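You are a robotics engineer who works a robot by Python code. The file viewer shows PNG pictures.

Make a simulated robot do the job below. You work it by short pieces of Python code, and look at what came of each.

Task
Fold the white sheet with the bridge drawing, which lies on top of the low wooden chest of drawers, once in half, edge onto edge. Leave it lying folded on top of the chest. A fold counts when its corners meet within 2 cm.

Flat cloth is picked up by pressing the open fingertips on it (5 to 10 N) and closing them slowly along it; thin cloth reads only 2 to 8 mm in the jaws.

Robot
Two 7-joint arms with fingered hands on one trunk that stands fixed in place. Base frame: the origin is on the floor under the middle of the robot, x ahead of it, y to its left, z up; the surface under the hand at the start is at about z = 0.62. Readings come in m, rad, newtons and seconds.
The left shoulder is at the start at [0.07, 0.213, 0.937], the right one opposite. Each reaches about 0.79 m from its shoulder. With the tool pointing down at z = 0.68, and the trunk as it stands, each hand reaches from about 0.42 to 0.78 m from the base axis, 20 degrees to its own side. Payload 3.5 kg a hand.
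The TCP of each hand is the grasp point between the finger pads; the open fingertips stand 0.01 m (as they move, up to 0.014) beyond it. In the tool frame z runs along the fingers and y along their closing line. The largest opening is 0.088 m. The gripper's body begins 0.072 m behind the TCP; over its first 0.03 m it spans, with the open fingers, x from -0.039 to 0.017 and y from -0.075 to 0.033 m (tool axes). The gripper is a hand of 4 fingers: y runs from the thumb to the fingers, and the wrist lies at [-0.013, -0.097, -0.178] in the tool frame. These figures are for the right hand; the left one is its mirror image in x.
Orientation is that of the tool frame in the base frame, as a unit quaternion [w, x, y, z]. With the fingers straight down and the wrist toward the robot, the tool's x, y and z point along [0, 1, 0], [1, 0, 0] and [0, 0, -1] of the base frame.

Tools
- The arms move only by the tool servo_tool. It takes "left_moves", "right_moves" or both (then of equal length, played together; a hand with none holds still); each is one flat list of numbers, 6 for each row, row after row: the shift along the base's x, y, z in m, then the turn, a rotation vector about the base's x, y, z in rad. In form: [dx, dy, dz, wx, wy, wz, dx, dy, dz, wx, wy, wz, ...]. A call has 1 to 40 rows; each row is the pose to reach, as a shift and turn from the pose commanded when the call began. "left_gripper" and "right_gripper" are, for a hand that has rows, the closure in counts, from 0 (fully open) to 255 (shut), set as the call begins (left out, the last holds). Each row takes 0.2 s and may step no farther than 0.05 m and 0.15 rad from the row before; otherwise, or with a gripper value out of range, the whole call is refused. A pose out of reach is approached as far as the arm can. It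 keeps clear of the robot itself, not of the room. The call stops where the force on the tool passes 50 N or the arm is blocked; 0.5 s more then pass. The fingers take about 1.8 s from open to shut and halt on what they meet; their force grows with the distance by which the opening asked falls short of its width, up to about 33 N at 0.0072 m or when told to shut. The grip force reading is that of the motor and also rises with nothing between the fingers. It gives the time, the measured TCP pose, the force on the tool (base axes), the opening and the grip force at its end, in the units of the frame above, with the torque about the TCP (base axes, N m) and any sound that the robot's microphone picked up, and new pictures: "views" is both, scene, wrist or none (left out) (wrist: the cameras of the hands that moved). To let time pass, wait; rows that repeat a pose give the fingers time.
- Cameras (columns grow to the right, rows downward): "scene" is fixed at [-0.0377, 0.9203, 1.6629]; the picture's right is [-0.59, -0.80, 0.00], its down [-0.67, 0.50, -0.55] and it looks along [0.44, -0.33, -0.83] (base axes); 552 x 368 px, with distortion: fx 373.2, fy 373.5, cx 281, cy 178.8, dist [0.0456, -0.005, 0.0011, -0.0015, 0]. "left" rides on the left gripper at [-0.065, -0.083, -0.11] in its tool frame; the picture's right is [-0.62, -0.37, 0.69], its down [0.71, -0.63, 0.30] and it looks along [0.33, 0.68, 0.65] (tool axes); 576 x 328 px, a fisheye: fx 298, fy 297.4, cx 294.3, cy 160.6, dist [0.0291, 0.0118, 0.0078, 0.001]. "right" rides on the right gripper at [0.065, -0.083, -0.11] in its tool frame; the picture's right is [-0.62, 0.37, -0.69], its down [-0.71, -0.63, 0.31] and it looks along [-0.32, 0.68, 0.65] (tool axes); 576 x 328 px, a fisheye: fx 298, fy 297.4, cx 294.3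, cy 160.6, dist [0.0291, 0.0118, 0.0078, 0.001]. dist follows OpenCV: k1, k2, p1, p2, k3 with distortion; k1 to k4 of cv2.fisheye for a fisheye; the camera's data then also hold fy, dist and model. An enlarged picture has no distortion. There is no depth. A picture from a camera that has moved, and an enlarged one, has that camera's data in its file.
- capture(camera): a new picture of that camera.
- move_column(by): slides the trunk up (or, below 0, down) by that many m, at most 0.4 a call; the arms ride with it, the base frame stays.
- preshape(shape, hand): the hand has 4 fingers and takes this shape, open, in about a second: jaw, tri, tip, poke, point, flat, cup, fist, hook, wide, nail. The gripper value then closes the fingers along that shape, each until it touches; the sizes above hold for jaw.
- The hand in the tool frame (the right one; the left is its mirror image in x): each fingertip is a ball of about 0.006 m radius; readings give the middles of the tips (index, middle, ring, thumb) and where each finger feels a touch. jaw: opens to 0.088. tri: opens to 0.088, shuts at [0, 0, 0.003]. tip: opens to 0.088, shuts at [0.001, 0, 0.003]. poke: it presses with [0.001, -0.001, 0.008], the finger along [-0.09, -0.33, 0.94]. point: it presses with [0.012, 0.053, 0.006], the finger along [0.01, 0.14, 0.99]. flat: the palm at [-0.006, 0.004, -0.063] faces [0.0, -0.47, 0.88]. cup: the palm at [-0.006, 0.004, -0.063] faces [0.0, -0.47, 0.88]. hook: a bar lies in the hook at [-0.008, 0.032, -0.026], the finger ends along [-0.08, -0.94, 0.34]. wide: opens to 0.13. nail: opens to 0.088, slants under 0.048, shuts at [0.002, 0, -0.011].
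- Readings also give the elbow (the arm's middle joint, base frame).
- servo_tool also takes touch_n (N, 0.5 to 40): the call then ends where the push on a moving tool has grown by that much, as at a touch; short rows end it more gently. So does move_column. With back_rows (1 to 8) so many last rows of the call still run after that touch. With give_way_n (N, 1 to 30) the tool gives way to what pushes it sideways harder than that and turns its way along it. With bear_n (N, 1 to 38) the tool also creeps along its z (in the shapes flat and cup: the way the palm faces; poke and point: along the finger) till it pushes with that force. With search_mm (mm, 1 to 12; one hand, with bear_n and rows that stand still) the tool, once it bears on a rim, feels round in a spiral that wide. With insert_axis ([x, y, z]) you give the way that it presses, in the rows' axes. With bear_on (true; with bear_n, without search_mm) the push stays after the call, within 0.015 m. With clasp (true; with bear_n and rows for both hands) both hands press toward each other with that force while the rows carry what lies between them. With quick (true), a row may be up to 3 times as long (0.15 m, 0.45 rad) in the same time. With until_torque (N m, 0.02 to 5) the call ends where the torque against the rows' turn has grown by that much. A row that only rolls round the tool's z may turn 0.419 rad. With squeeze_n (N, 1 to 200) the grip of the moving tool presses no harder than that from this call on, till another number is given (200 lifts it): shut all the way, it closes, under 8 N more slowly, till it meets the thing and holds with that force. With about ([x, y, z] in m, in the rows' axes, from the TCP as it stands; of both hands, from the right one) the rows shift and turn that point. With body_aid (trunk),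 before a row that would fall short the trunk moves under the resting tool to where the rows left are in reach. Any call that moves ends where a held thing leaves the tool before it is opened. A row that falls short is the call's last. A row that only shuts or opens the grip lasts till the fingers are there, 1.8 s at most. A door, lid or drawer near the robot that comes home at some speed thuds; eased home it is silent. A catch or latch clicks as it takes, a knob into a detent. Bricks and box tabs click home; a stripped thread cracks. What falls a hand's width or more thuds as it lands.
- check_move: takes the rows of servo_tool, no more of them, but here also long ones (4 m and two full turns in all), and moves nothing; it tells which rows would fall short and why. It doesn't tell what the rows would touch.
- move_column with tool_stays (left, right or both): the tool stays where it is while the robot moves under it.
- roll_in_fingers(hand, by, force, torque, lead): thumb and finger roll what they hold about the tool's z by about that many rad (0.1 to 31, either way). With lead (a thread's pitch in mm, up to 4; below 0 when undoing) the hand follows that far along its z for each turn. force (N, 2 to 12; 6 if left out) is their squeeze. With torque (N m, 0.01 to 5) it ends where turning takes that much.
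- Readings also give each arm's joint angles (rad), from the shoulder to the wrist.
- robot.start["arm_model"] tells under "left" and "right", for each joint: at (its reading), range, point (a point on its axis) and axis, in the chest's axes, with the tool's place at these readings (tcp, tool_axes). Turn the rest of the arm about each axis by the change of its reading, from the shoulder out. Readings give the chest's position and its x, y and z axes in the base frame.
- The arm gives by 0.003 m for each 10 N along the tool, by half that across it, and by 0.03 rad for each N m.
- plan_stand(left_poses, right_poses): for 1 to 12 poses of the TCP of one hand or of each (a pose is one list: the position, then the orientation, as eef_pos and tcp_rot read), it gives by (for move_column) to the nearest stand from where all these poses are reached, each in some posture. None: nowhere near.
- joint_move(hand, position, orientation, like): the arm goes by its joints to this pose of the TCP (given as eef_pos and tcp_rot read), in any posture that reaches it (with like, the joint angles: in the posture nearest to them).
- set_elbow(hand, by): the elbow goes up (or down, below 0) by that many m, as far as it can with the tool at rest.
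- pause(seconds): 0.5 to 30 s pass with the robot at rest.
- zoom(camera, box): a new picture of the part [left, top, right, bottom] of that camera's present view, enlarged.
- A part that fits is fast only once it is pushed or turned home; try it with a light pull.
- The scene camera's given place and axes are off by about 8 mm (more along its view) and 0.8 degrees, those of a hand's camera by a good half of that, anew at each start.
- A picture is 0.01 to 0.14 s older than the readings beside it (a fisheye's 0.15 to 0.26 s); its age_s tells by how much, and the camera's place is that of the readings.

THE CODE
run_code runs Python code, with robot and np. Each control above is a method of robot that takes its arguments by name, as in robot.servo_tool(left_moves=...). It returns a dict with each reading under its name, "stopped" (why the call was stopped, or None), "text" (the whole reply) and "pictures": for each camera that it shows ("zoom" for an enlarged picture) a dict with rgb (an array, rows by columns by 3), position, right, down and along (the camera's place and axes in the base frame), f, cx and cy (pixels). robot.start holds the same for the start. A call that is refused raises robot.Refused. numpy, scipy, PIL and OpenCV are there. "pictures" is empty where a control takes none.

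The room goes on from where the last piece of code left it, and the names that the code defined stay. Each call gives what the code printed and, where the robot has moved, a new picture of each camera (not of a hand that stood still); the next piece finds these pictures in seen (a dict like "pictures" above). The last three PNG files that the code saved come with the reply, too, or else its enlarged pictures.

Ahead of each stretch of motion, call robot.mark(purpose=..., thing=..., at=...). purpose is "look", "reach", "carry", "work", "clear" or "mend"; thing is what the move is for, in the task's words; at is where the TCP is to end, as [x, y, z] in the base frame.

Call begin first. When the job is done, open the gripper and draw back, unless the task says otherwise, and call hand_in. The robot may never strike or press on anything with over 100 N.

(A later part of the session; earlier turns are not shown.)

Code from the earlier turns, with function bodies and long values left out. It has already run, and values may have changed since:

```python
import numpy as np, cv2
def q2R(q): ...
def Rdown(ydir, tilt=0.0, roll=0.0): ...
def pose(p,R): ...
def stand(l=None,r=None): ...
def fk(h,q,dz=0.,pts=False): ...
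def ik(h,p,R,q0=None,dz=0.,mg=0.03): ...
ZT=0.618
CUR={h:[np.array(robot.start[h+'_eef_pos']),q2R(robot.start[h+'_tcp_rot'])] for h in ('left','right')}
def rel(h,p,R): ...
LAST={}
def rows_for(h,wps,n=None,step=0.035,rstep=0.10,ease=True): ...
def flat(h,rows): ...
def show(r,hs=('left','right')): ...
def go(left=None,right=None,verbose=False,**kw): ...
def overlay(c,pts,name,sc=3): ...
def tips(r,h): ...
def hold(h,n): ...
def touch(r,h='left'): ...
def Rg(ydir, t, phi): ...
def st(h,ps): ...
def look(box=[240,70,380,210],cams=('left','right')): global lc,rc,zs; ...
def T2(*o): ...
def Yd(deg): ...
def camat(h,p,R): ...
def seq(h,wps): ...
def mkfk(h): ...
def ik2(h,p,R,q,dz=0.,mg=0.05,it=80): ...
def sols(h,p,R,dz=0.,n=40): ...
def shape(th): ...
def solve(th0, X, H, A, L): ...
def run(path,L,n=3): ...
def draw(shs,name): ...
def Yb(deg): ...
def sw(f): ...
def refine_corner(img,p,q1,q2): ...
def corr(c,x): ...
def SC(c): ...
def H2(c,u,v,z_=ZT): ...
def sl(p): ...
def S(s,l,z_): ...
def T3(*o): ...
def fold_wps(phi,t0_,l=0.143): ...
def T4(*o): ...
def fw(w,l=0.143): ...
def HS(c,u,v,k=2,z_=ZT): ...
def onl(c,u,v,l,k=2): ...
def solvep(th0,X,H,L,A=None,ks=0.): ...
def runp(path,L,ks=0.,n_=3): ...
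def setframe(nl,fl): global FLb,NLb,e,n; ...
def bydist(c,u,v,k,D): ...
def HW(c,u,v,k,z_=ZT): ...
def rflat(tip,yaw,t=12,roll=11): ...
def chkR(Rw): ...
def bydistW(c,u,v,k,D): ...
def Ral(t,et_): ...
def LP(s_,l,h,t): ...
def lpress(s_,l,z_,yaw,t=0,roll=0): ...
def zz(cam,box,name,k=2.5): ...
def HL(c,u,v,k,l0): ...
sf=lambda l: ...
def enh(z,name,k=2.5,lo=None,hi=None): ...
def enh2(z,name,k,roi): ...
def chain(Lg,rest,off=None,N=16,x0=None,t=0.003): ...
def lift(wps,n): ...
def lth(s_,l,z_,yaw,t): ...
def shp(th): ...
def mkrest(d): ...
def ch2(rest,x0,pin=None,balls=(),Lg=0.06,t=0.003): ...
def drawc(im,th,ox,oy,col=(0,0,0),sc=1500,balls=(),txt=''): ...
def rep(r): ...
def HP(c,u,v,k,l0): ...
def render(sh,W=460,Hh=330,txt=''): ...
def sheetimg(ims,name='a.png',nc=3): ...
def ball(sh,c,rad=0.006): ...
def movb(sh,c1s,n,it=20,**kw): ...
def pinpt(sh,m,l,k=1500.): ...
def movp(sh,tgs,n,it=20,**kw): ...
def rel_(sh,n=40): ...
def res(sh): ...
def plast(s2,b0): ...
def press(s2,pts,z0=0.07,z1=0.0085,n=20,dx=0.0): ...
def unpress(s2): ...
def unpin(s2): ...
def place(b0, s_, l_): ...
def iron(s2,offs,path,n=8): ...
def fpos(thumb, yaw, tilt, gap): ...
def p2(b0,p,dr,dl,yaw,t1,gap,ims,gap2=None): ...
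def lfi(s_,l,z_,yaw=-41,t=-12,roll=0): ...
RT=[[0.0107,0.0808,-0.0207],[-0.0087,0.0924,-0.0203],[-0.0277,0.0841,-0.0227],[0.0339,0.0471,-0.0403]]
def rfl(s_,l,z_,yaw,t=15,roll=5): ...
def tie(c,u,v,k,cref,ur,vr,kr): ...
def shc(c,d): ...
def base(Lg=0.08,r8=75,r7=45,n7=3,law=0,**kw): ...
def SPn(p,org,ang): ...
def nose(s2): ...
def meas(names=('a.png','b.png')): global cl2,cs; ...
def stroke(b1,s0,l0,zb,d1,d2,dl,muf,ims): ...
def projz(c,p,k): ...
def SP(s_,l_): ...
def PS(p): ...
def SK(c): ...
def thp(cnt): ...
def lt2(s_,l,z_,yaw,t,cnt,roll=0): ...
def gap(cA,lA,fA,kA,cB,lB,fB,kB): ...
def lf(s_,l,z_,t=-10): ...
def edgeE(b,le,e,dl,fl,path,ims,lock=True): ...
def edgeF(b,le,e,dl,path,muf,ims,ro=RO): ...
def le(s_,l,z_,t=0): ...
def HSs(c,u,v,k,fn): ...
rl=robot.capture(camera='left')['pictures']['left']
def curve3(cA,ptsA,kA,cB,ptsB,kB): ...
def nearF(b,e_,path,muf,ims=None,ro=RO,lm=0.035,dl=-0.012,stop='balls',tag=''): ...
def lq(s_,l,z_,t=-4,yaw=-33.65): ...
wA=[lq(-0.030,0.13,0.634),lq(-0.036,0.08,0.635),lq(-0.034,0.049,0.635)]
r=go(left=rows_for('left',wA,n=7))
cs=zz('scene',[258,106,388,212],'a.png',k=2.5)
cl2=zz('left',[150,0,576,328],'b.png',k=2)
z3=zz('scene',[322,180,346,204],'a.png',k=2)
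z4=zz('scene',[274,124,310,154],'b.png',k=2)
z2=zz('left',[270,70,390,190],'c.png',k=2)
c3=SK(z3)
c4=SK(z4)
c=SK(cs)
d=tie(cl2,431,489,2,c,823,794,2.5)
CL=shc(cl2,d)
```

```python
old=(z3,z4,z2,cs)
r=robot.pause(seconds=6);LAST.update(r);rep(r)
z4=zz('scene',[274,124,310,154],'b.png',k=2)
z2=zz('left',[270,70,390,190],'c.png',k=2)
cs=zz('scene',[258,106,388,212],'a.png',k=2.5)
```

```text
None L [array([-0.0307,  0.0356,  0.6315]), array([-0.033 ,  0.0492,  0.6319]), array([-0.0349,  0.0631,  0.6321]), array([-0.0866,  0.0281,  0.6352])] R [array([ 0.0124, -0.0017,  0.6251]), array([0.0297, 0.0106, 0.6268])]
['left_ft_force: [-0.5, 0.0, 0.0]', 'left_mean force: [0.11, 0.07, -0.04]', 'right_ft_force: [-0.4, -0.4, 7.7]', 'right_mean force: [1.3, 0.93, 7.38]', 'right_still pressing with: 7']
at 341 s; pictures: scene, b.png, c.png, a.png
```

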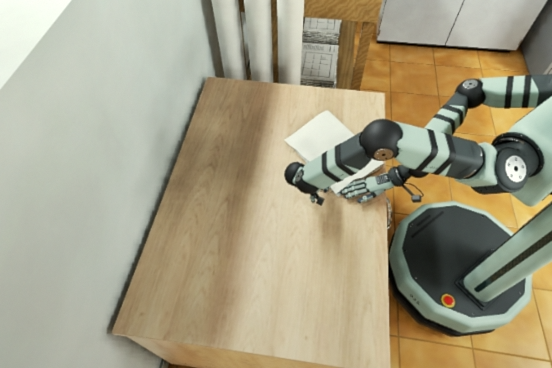

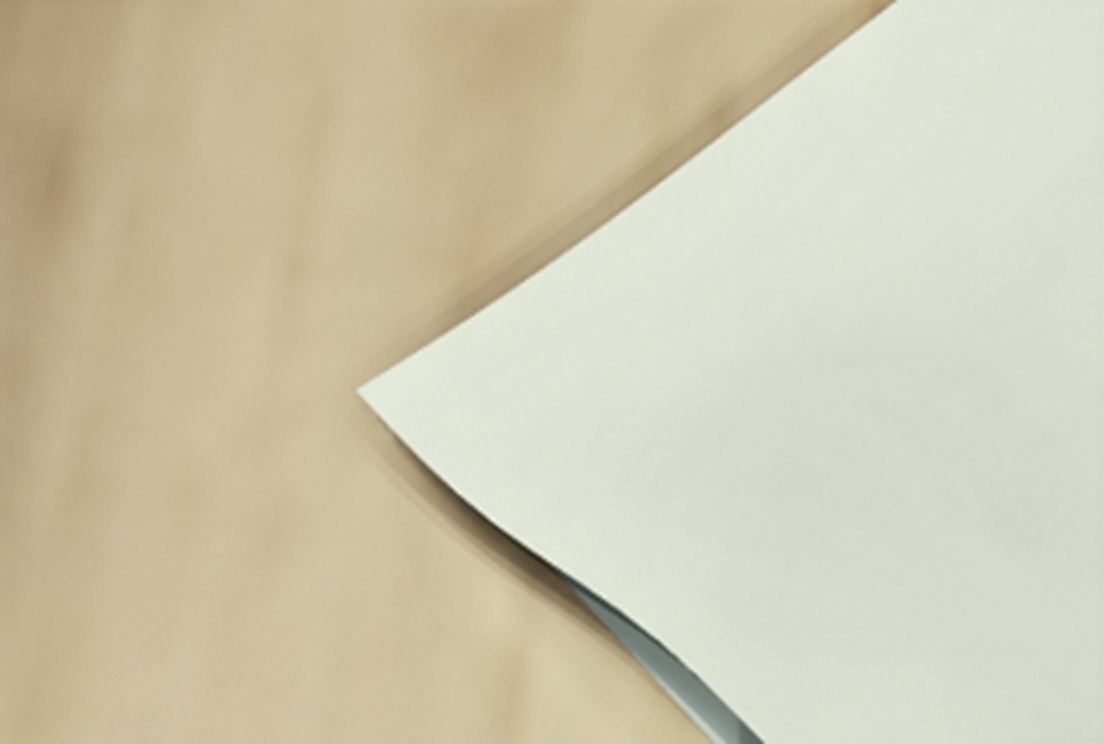

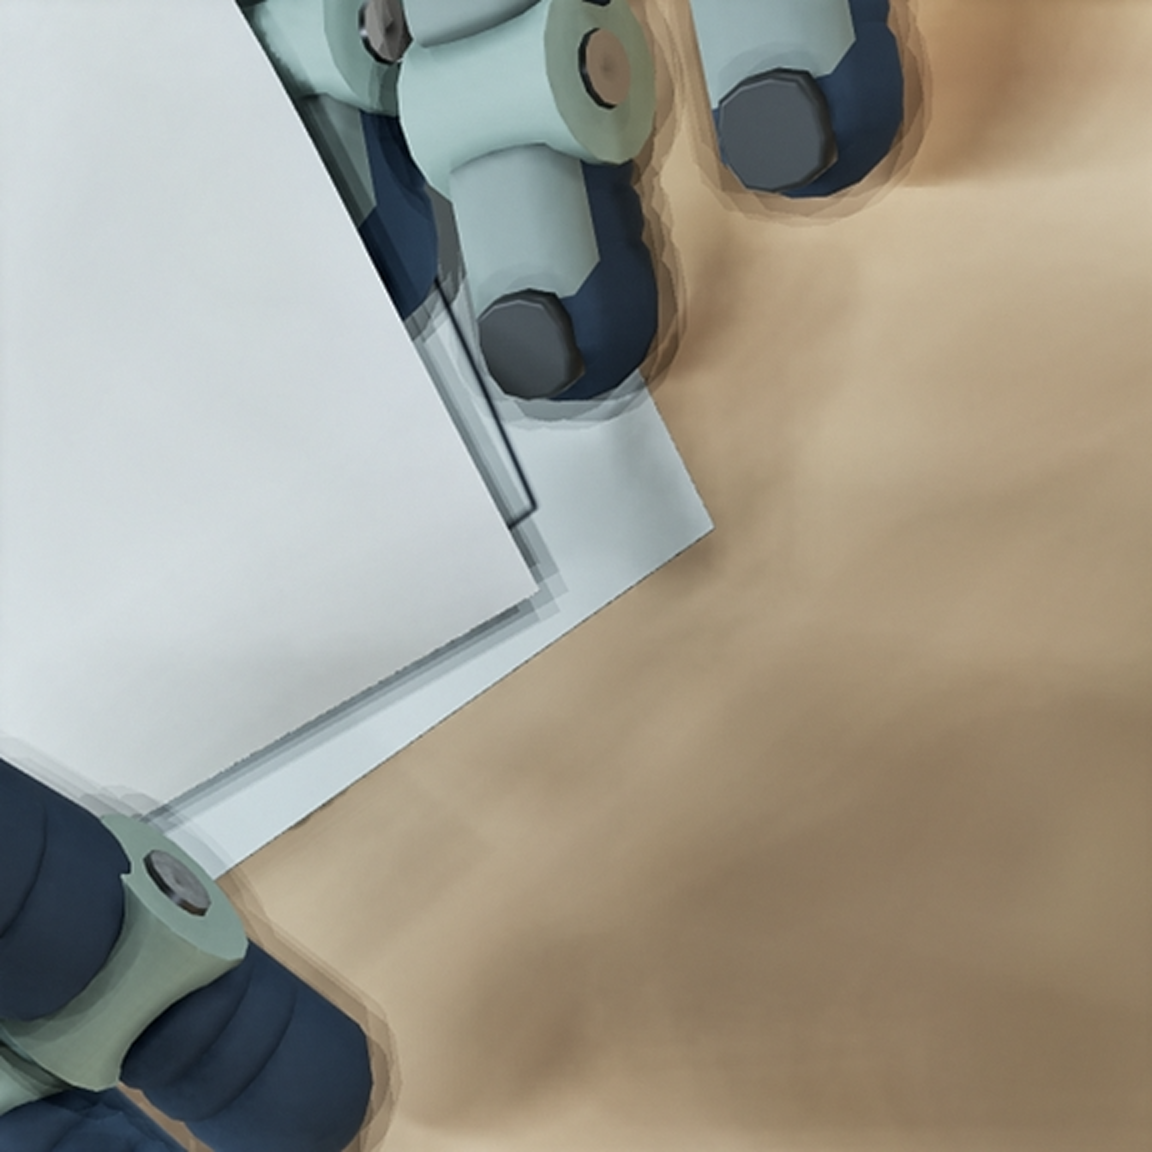

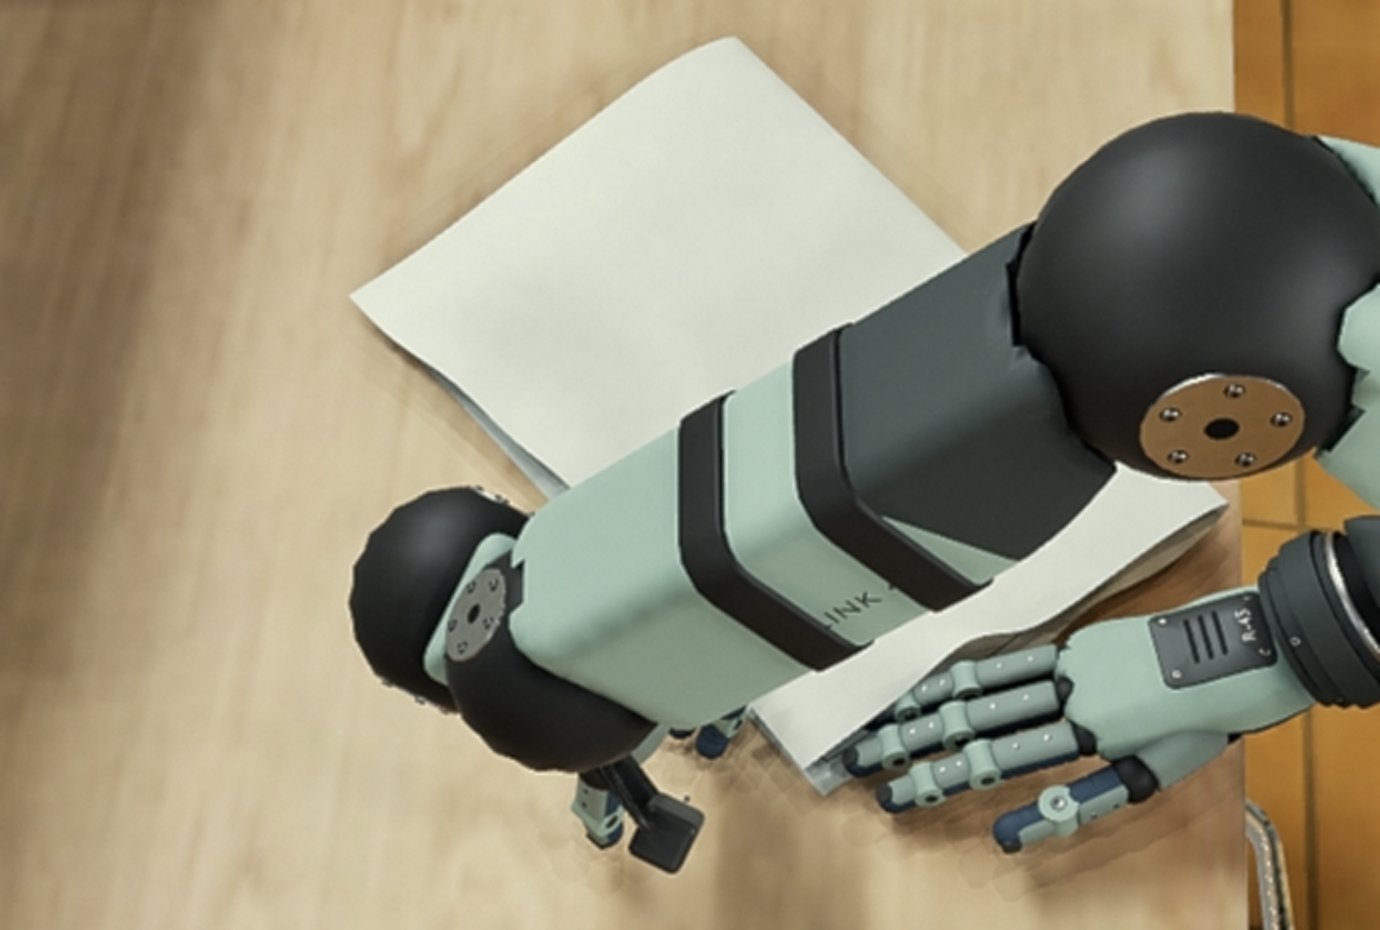

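```python
print(CUR['right'][0],LAST['right_eef_pos'],(q2R(LAST['right_tcp_rot'])*CUR['right'][1].inv()).as_rotvec())
sD=S(*SP(1,0),0)-S(*SP(0,0),0);lD=S(*SP(0,1),0)-S(*SP(0,0),0);print(sD,lD)
def rr_(ds,dl,dz): return list(ds*sD+dl*lD+np.array([0,0,dz]))+[0,0,0]
steps=[(0,0,0.003),(0,0,0.006),(0.002,-0.003,0.007),(0.005,-0.008,0.007),(0.008,-0.013,0.007),(0.011,-0.018,0.007),(0.014,-0.023,0.007),(0.018,-0.029,0.007),(0.024,-0.037,0.009),(0.032,-0.048,0.015),(0.04,-0.058,0.025)]
mv=[float(x) for s_ in steps for x in rr_(*s_)]
print(robot.check_move(right_moves=mv)['text'].split('\nright finger')[0][:900])
```

```text
[0.306  0.3157 0.5841] [0.3059, 0.317, 0.5886] [ 0.0085 -0.0029 -0.0064]
[-0.0222 -0.9998  0.    ] [ 0.9998 -0.0222  0.    ]
every row is in reach
at 341 s; pictures: scene
```

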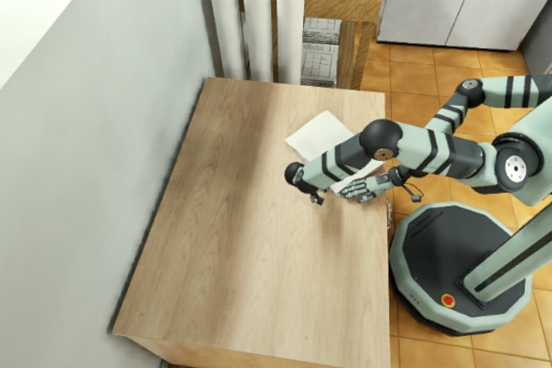

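```python
print(RT)
robot.mark(purpose='clear',thing='white sheet with the bridge drawing',at=[float(x) for x in np.array(LAST['right_eef_pos'])+0.04*sD-0.058*lD+[0,0,0.025]])
r=robot.servo_tool(right_moves=[float(x) for s_ in [(0,0,0.003),(0,0,0.006),(0,0,0.008)] for x in rr_(*s_)]);LAST.update(r);rep(r)
print(r['right_eef_pos'],r['right_ft_force'],r['right_wrist_torque'],r['right_fingertips'])
z2=zz('left',[270,70,390,190],'c.png',k=2)
```

```text
[[0.0107, 0.0808, -0.0207], [-0.0087, 0.0924, -0.0203], [-0.0277, 0.0841, -0.0227], [0.0339, 0.0471, -0.0403]]
None L [array([-0.0307,  0.036 ,  0.6318]), array([-0.0331,  0.0496,  0.6323]), array([-0.0351,  0.0635,  0.6325]), array([-0.0865,  0.028 ,  0.6359])] R [array([ 0.0158, -0.0017,  0.6257]), array([0.0302, 0.0117, 0.631 ])]
['left_ft_force: [0.4, 0.3, 1.1]', 'right_ft_force: [-0.1, 1.2, 2.6]']
[0.307, 0.3156, 0.5938] [-0.1, 1.2, 2.6] [0.1, -0.15, 0.03] [[0.0107, 0.0808, -0.0207], [-0.0088, 0.085, -0.0128], [-0.0274, 0.0815, -0.0205], [0.0339, 0.0471, -0.0403]]
at 342 s; pictures: scene, right, c.png
```

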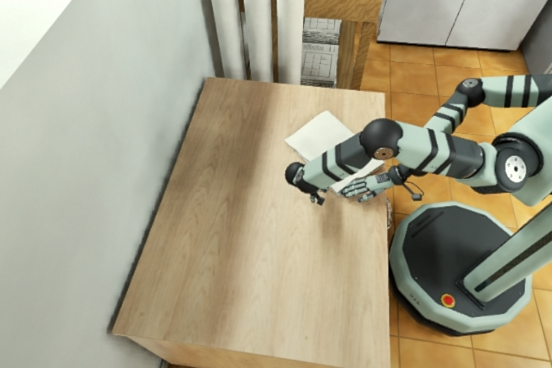

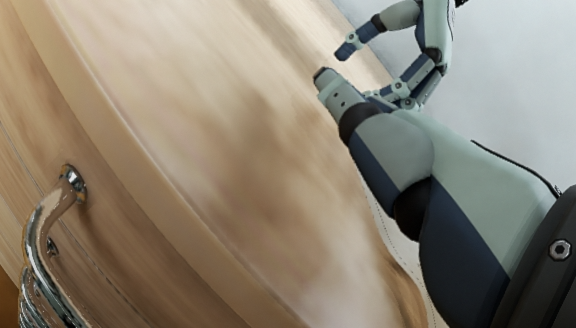

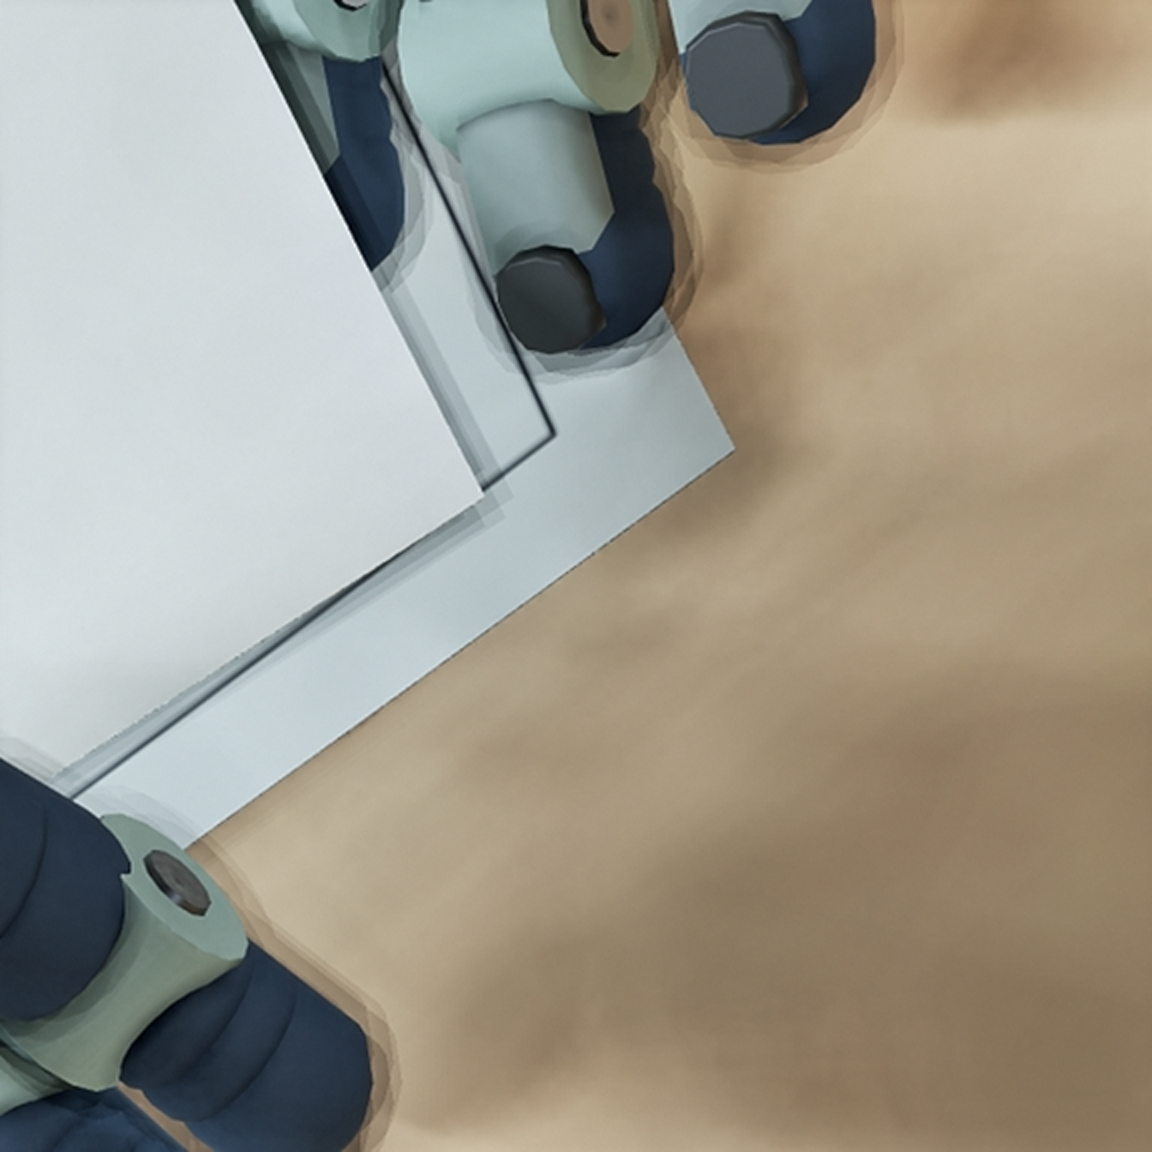

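```python
r=robot.servo_tool(right_moves=[float(x) for s_ in [(0,0,0.002),(0,0,0.004)] for x in rr_(*s_)]);LAST.update(r);rep(r)
print(r['right_eef_pos'],r['right_ft_force'],r['right_wrist_torque'],r['right_fingertips'])
z2=zz('left',[270,70,390,190],'c.png',k=2)
cs=zz('scene',[258,106,388,212],'a.png',k=2.5)
```

```text
None L [array([-0.0308,  0.036 ,  0.6317]), array([-0.0332,  0.0496,  0.6322]), array([-0.0352,  0.0635,  0.6324]), array([-0.0866,  0.028 ,  0.6358])] R [array([0.0132, 0.0008, 0.6308]), array([0.0305, 0.0117, 0.6339])]
['left_ft_force: [1.3, -0.3, -1.3]', 'right_ft_force: [-0.8, 1.2, 0.5]']
[0.3067, 0.3152, 0.5974] [-0.8, 1.2, 0.5] [0.01, 0.0, 0.0] [[0.0107, 0.0808, -0.0207], [-0.0093, 0.0892, -0.0142], [-0.0274, 0.0815, -0.0205], [0.0339, 0.0471, -0.0403]]
at 342 s; pictures: scene, right, c.png, a.png
```

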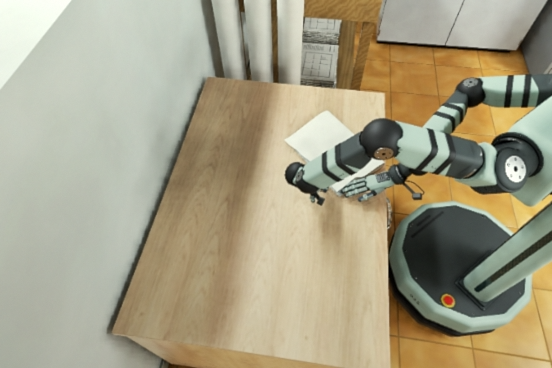

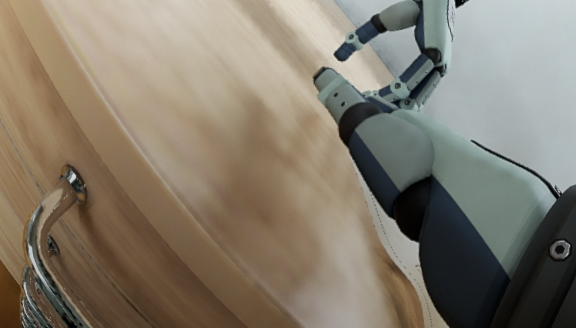

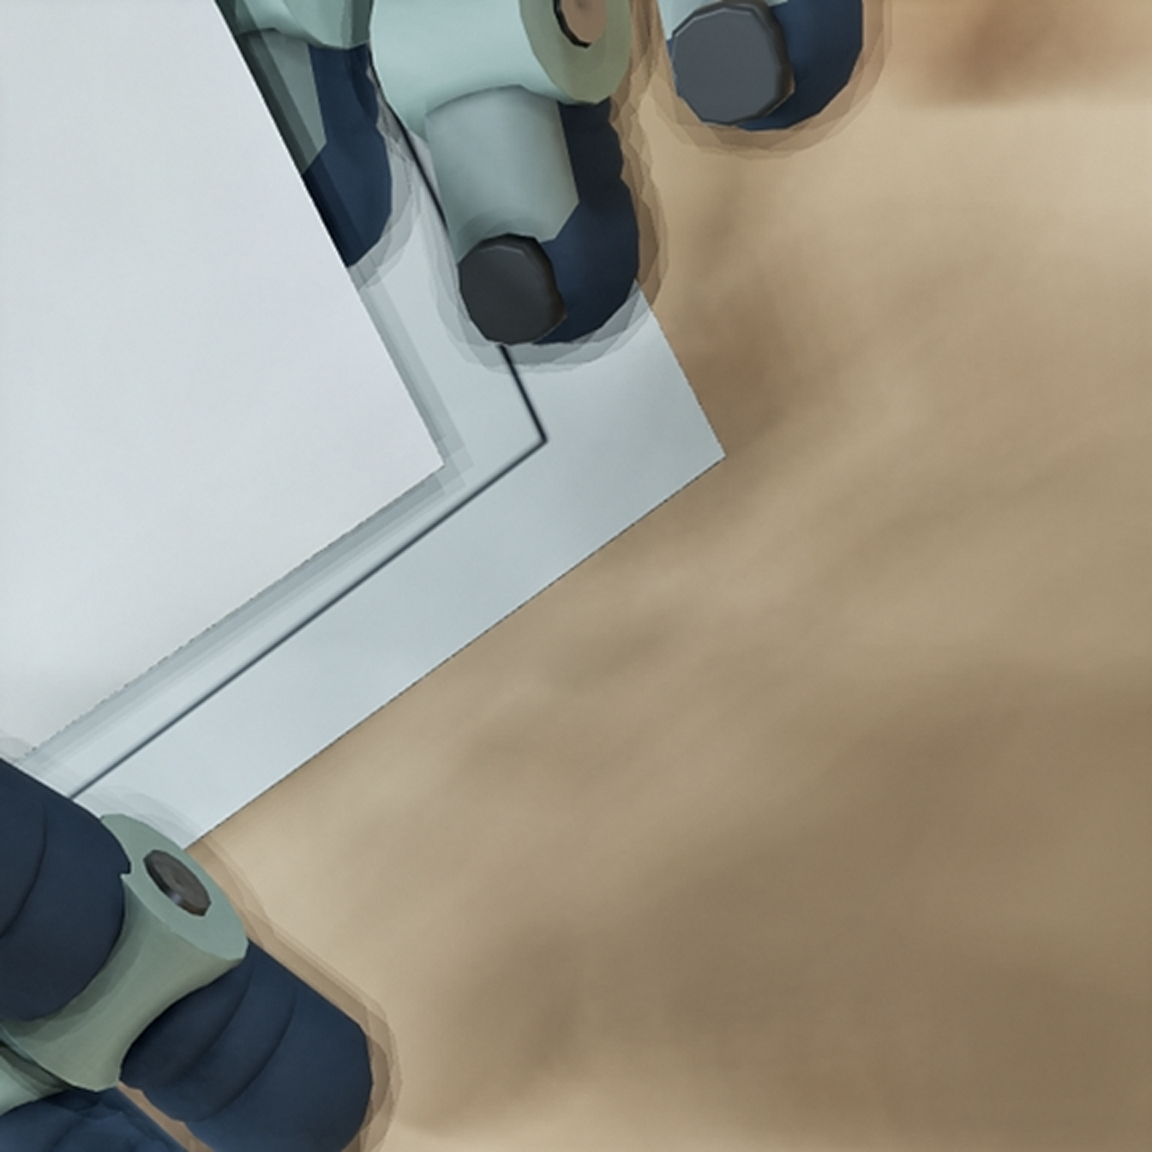

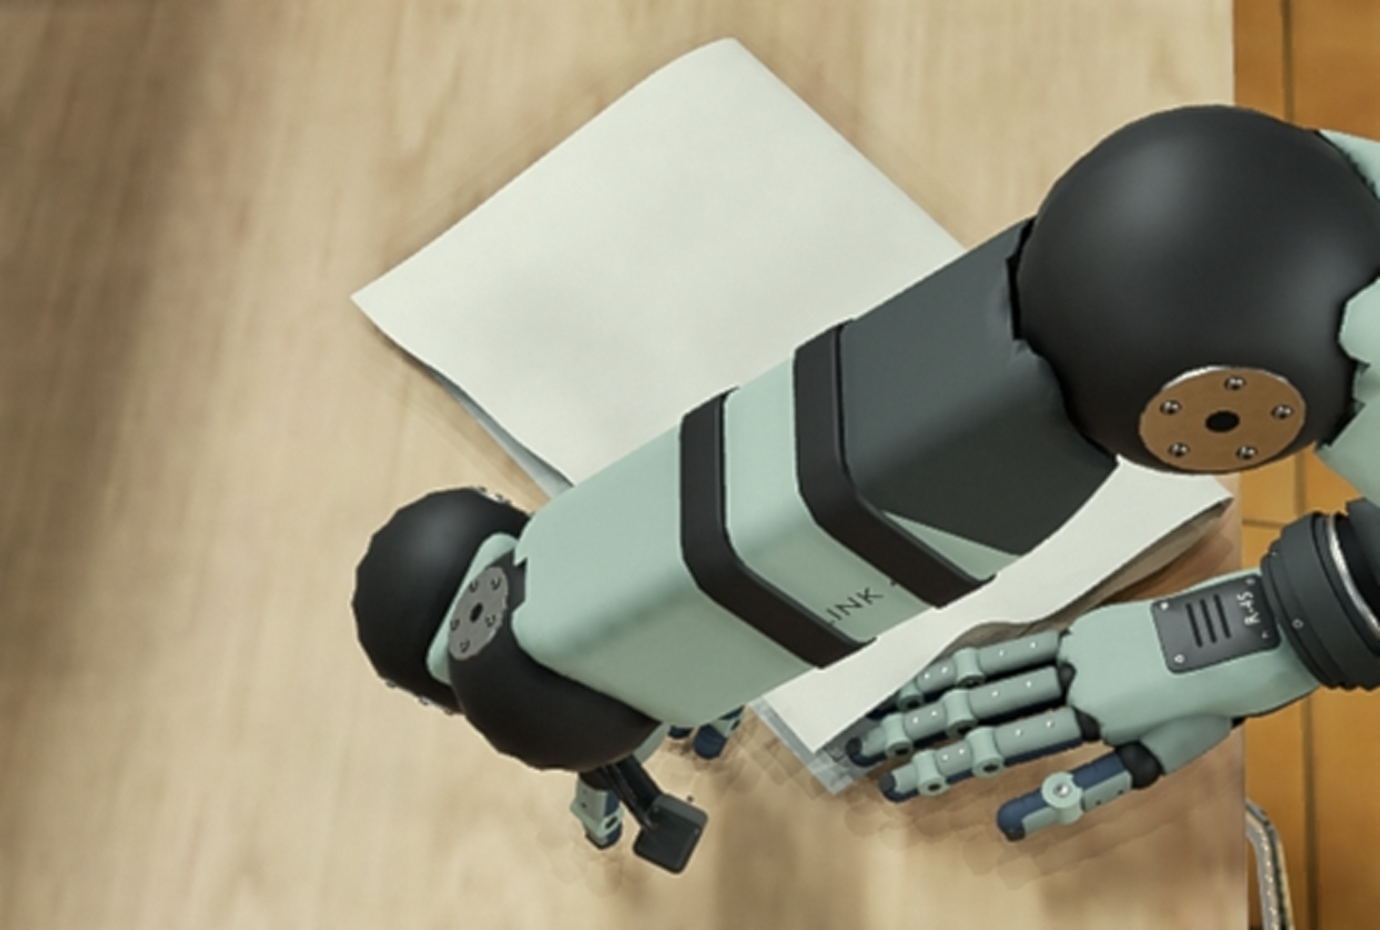

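```python
steps=[(0.001,-0.002,-0.0005),(0.003,-0.006,-0.001),(0.005,-0.010,-0.001),(0.007,-0.014,-0.001),(0.009,-0.018,-0.001),(0.011,-0.022,-0.001),(0.013,-0.026,-0.001),(0.016,-0.031,0.0),(0.02,-0.038,0.001),(0.026,-0.047,0.005),(0.032,-0.056,0.012)]
r=robot.servo_tool(right_moves=[float(x) for s_ in steps for x in rr_(*s_)]);LAST.update(r);rep(r)
CUR['right']=[np.array(r['right_eef_pos']),q2R(r['right_tcp_rot'])]
z3=zz('scene',[322,180,346,204],'b.png',k=2)
z2=zz('left',[270,70,390,190],'c.png',k=2)
cs=zz('scene',[258,106,388,212],'a.png',k=2.5)
```

```text
None L [array([-0.0307,  0.036 ,  0.6317]), array([-0.0331,  0.0496,  0.6322]), array([-0.0351,  0.0635,  0.6324]), array([-0.0865,  0.028 ,  0.6358])] R [array([ 0.0444, -0.0555,  0.6462]), array([ 0.0613, -0.044 ,  0.6477])]
['left_ft_force: [1.2, -0.1, 0.0]', 'right_ft_force: [0.3, 0.8, -0.8]']
at 345 s; pictures: scene, right, b.png, c.png, a.png
```

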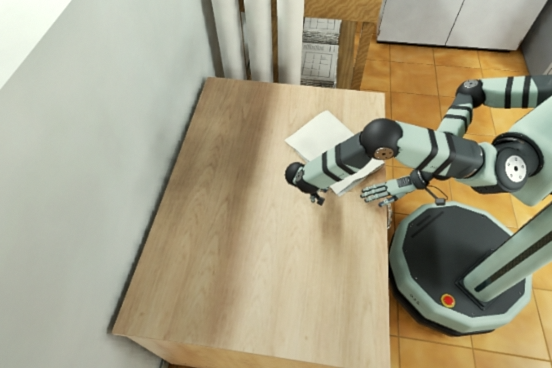

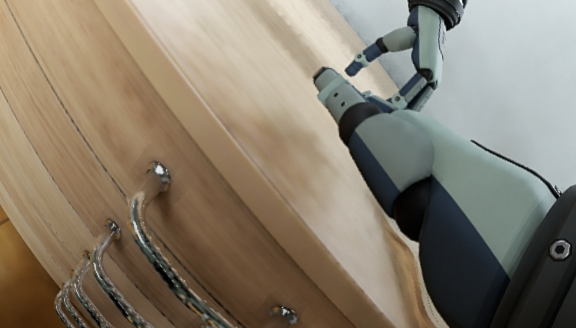

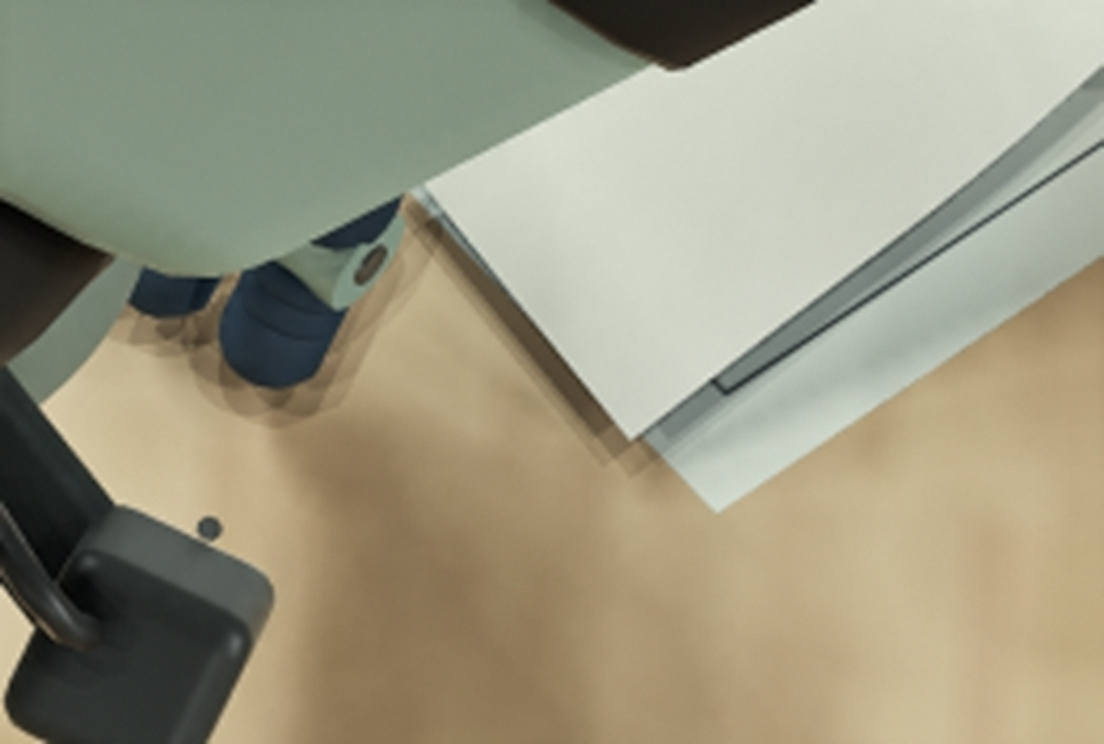

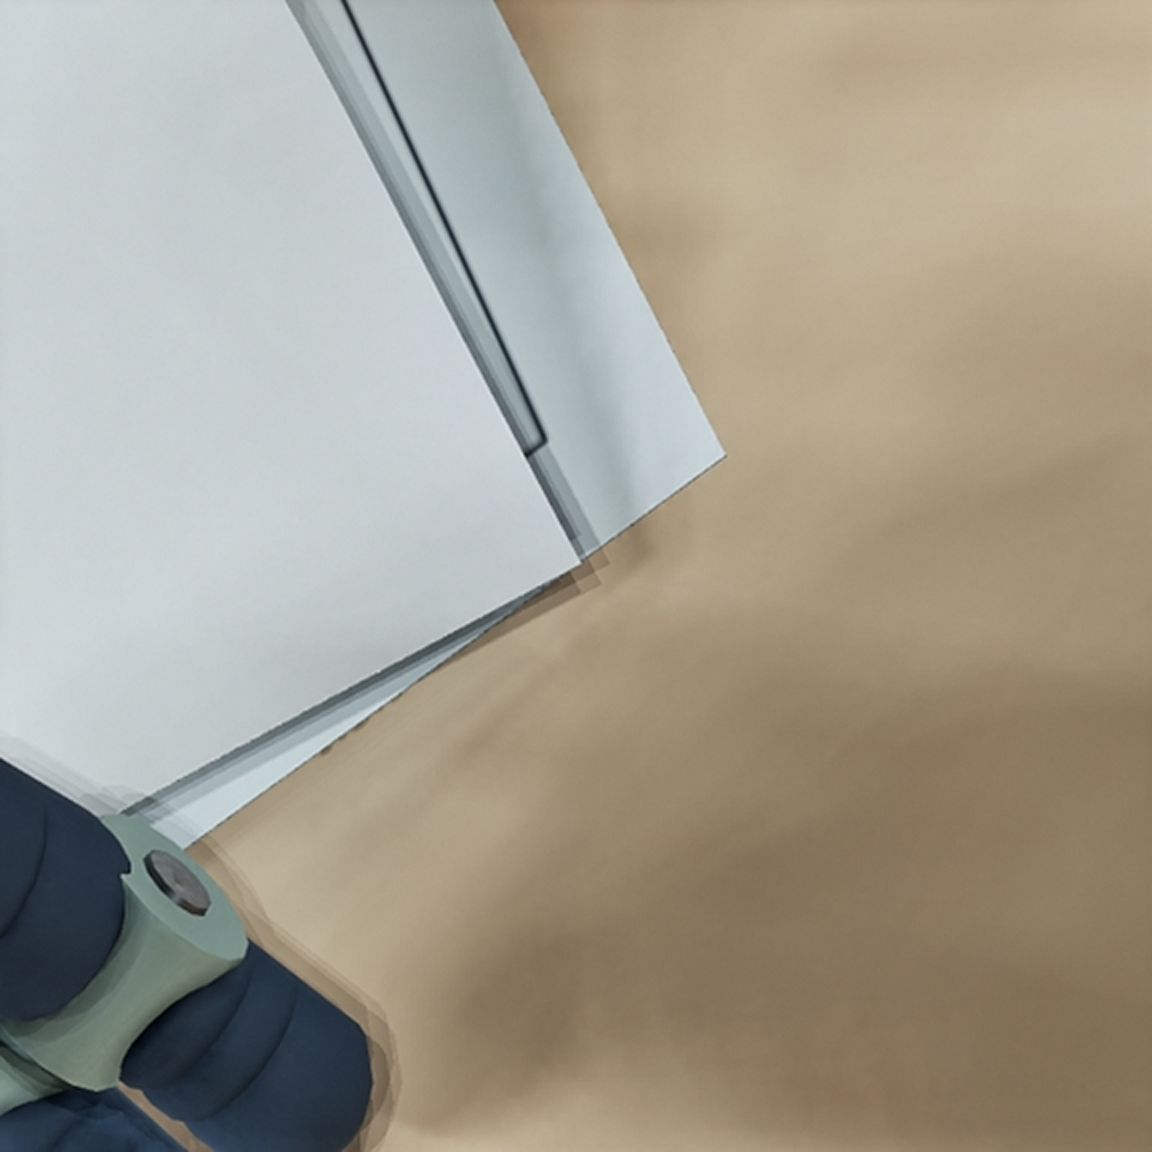

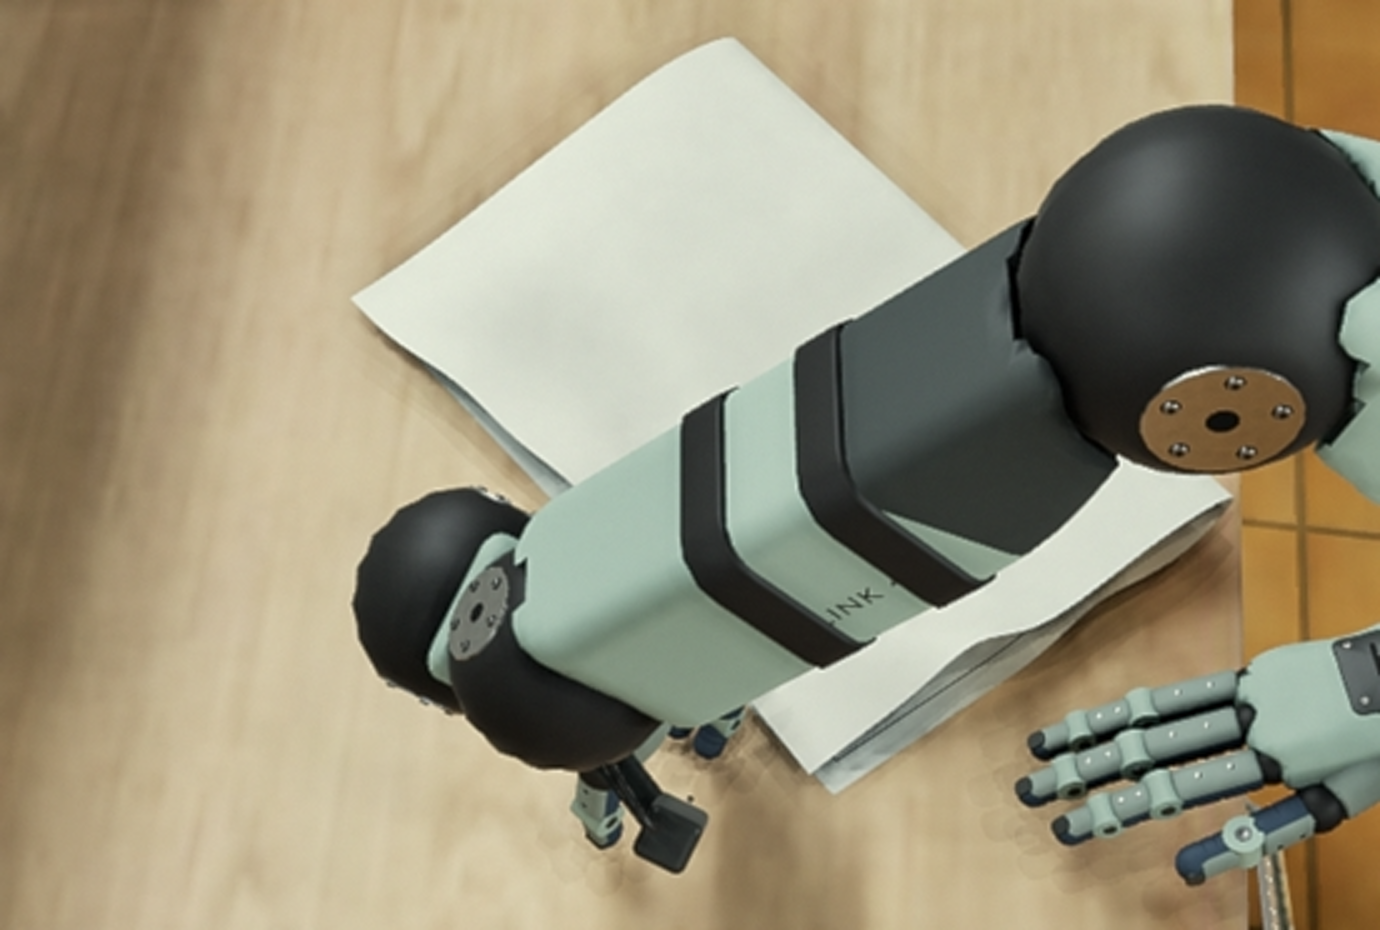

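```python
c3=SK(z3)
o1=gap(c3,(718,513),(632,441),2,z2,(727,457),(581,562),2)
z2a,z3a=z2,z3
z4a=zz('scene',[274,124,310,154],'x.png',k=2)
r=robot.pause(seconds=20);LAST.update(r);rep(r)
z4=zz('scene',[274,124,310,154],'a.png',k=2)
z3=zz('scene',[322,180,346,204],'b.png',k=2)
z2=zz('left',[270,70,390,190],'c.png',k=2)
```

```text
lower [ 0.0032 -0.0031  0.618 ] flap [-0.0006  0.0073  0.6225] offset [-0.0038  0.0104  0.0045] 3D 0.012 xy 0.0111 [0.0001, 0.0001] tie [ 0.0003 -0.0083 -0.    ]
None L [array([-0.0307,  0.036 ,  0.6316]), array([-0.0331,  0.0496,  0.6321]), array([-0.0351,  0.0635,  0.6323]), array([-0.0865,  0.028 ,  0.6357])] R [array([ 0.0441, -0.0554,  0.6459]), array([ 0.061 , -0.044 ,  0.6474])]
['left_ft_force: [0.4, 0.1, 0.1]', 'left_mean force: [-0.02, -0.01, 0.04]', 'right_ft_force: [-0.7, -0.2, 0.4]', 'right_mean force: [-0.02, 0.02, -0.02]']
at 365 s; pictures: scene, a.png, b.png, c.png
```

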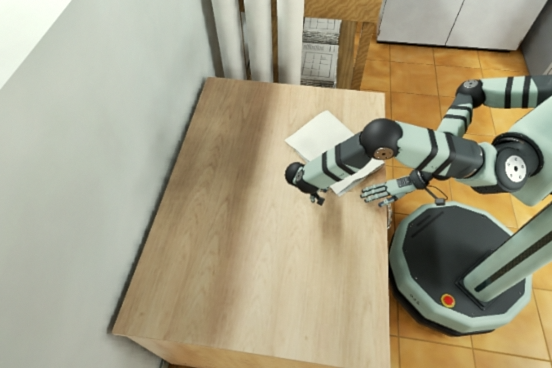

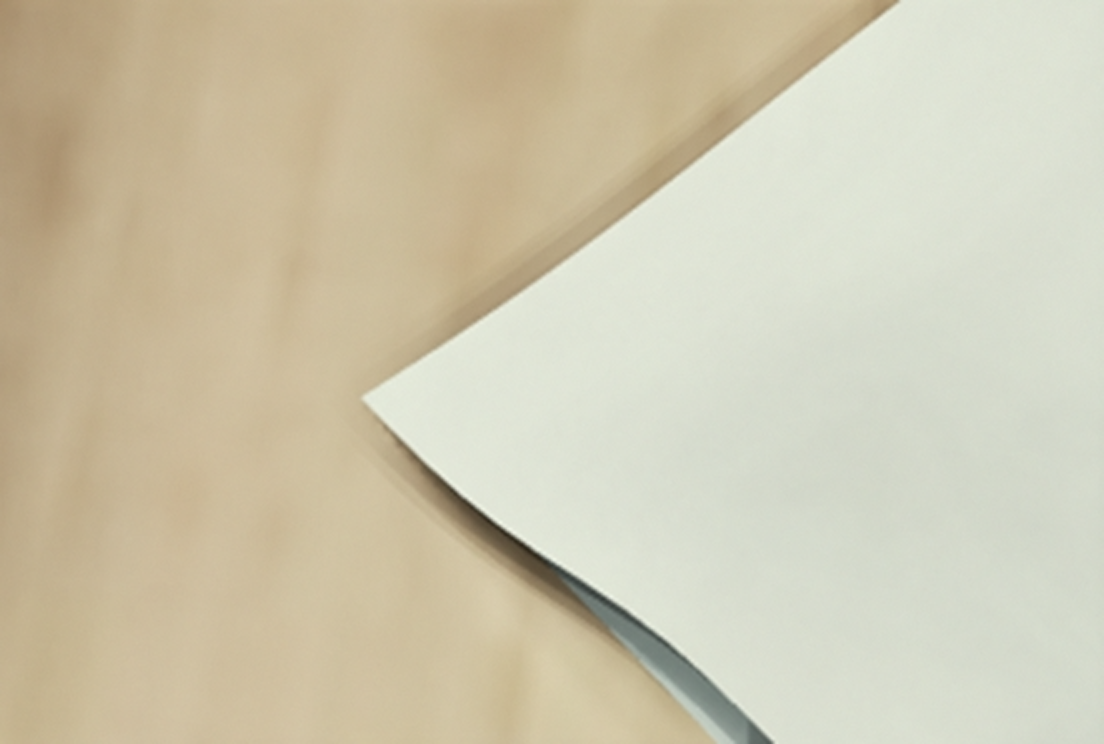

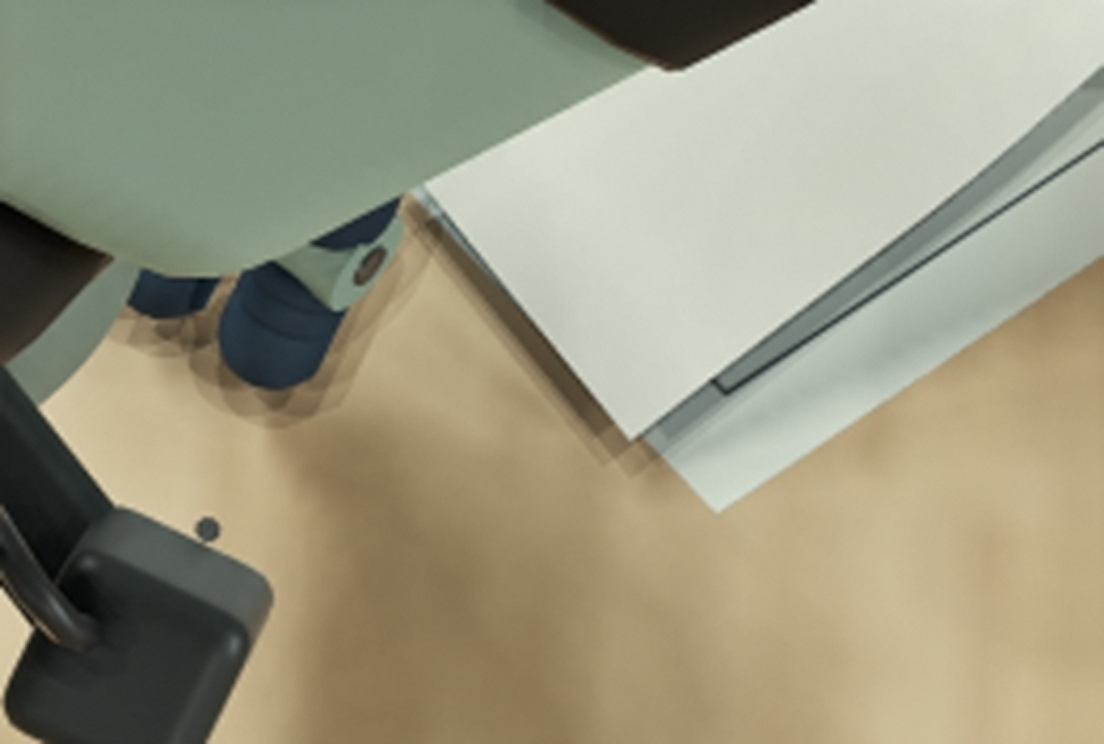

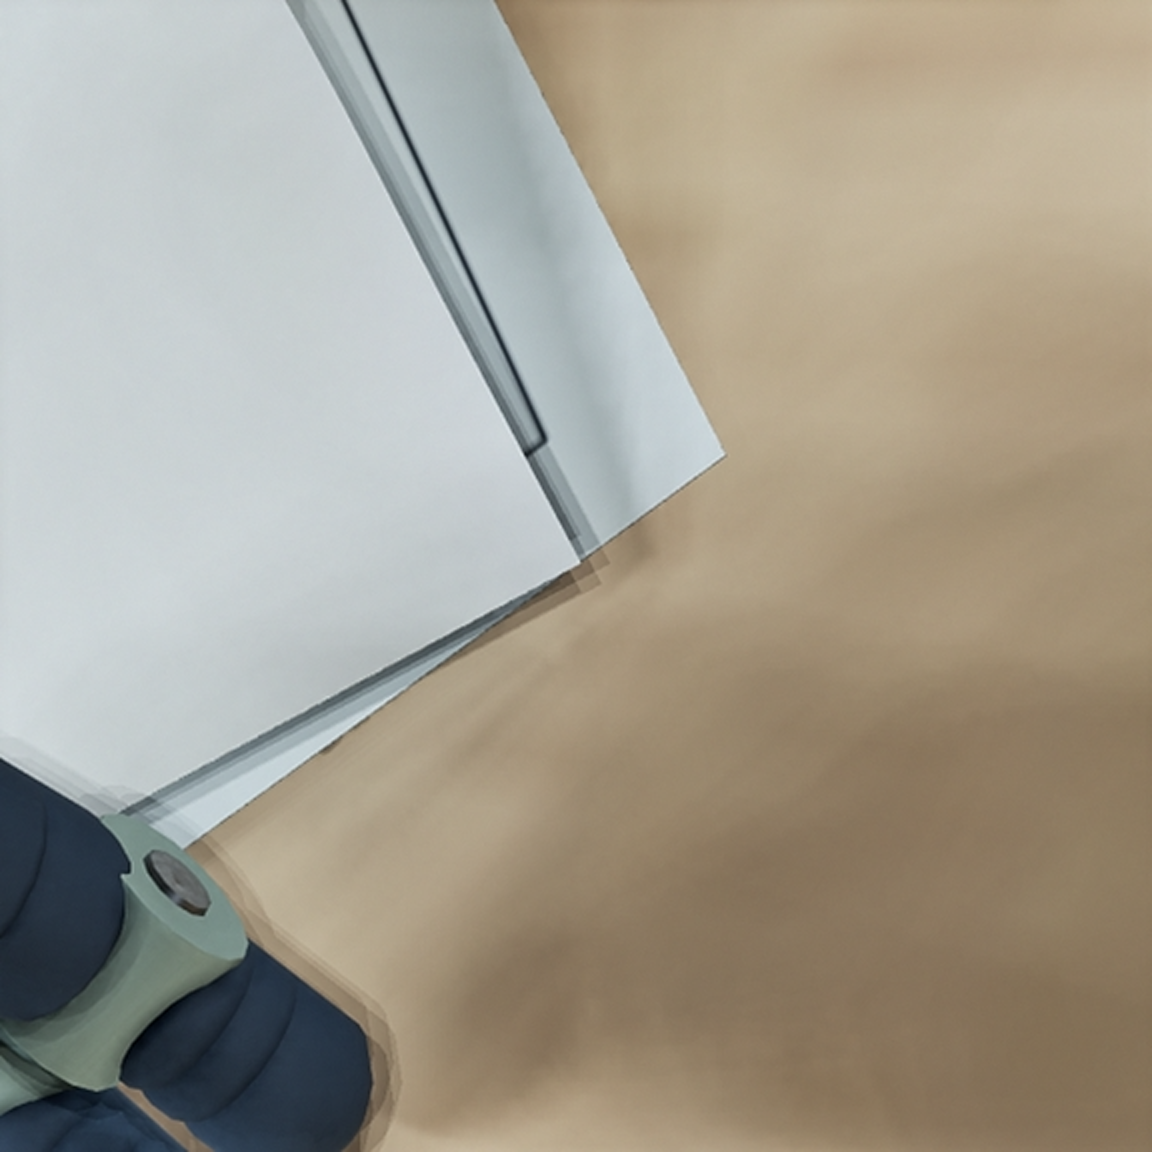

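```python
pL,RL_=CUR['left'];pR,RR_=CUR['right']
print(pL,pR)
wL=[(pL-0.04*sD+[0,0,0.03],RL_),(pL-0.09*sD+0.01*lD+[0,0,0.09],RL_),(pL-0.14*sD+0.03*lD+[0,0,0.16],RL_)]
wR=[(pR-0.01*lD+[0,0,0.04],RR_),(pR+0.05*sD-0.01*lD+[0,0,0.11],RR_),(pR+0.14*sD+0.0*lD+[0,0,0.17],RR_)]
rowsL=rows_for('left',wL,n=10);rowsR=rows_for('right',wR,n=10)
print(robot.check_move(left_moves=flat('left',rowsL),right_moves=flat('right',rowsR))['text'][:700])
print([np.round(p-pL,3) for p,_ in rowsL[:3]])
# where the corners would fall in the left camera at the end
cam=dict(rl);cl=robot.capture(camera='left')['pictures']['left'];o=np.array(cl['position'])+wL[-1][0]-pL
for nm,p in (('near',S(*SP(0,0),ZT)),('far',S(*SP(0,0.295),ZT)),('fold far',S(*SP(0.21,0.295),ZT)),('fold near',S(*SP(0.2,0),ZT))):
    d=p-o;q=np.array([d@cl['right'],d@cl['down'],d@cl['along']]);th=np.arctan2(np.hypot(q[0],q[1]),q[2]);print(nm,np.round(np.array([cl['cx'],cl['cy']])+298*th*q[:2]/np.hypot(q[0],q[1])))
```

```text
[0.3975 0.4501 0.6409] [0.2504 0.2857 0.611 ]
right hand would fall short: row 7, 8, 9, 10 (row 7: the arm would meet the robot's body; short by 0.027 m and 0.0 rad; the last pose is in reach with the trunk moved by -0.15 m; with body_aid the robot looks for a place from which the rows are in reach)
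left fingertips at the last pose, as now bent (base frame): [[0.429, 0.562, 0.792], [0.443, 0.565, 0.792], [0.457, 0.567, 0.794], [0.423, 0.618, 0.796]]
right fingertips at the last pose, as now bent (base frame): [[0.28, 0.211, 0.82], [0.301, 0.208, 0.816], [0.312, 0.192, 0.817], [0.24, 0.192, 0.832]]
[array([0.   , 0.012, 0.008]), array([0.   , 0.027, 0.019]), array([0.001, 0.044, 0.034])]
near [384.  79.]
far [231. 190.]
fold far [220. 104.]
fold near [333.  10.]
at 365 s; pictures: scene
```

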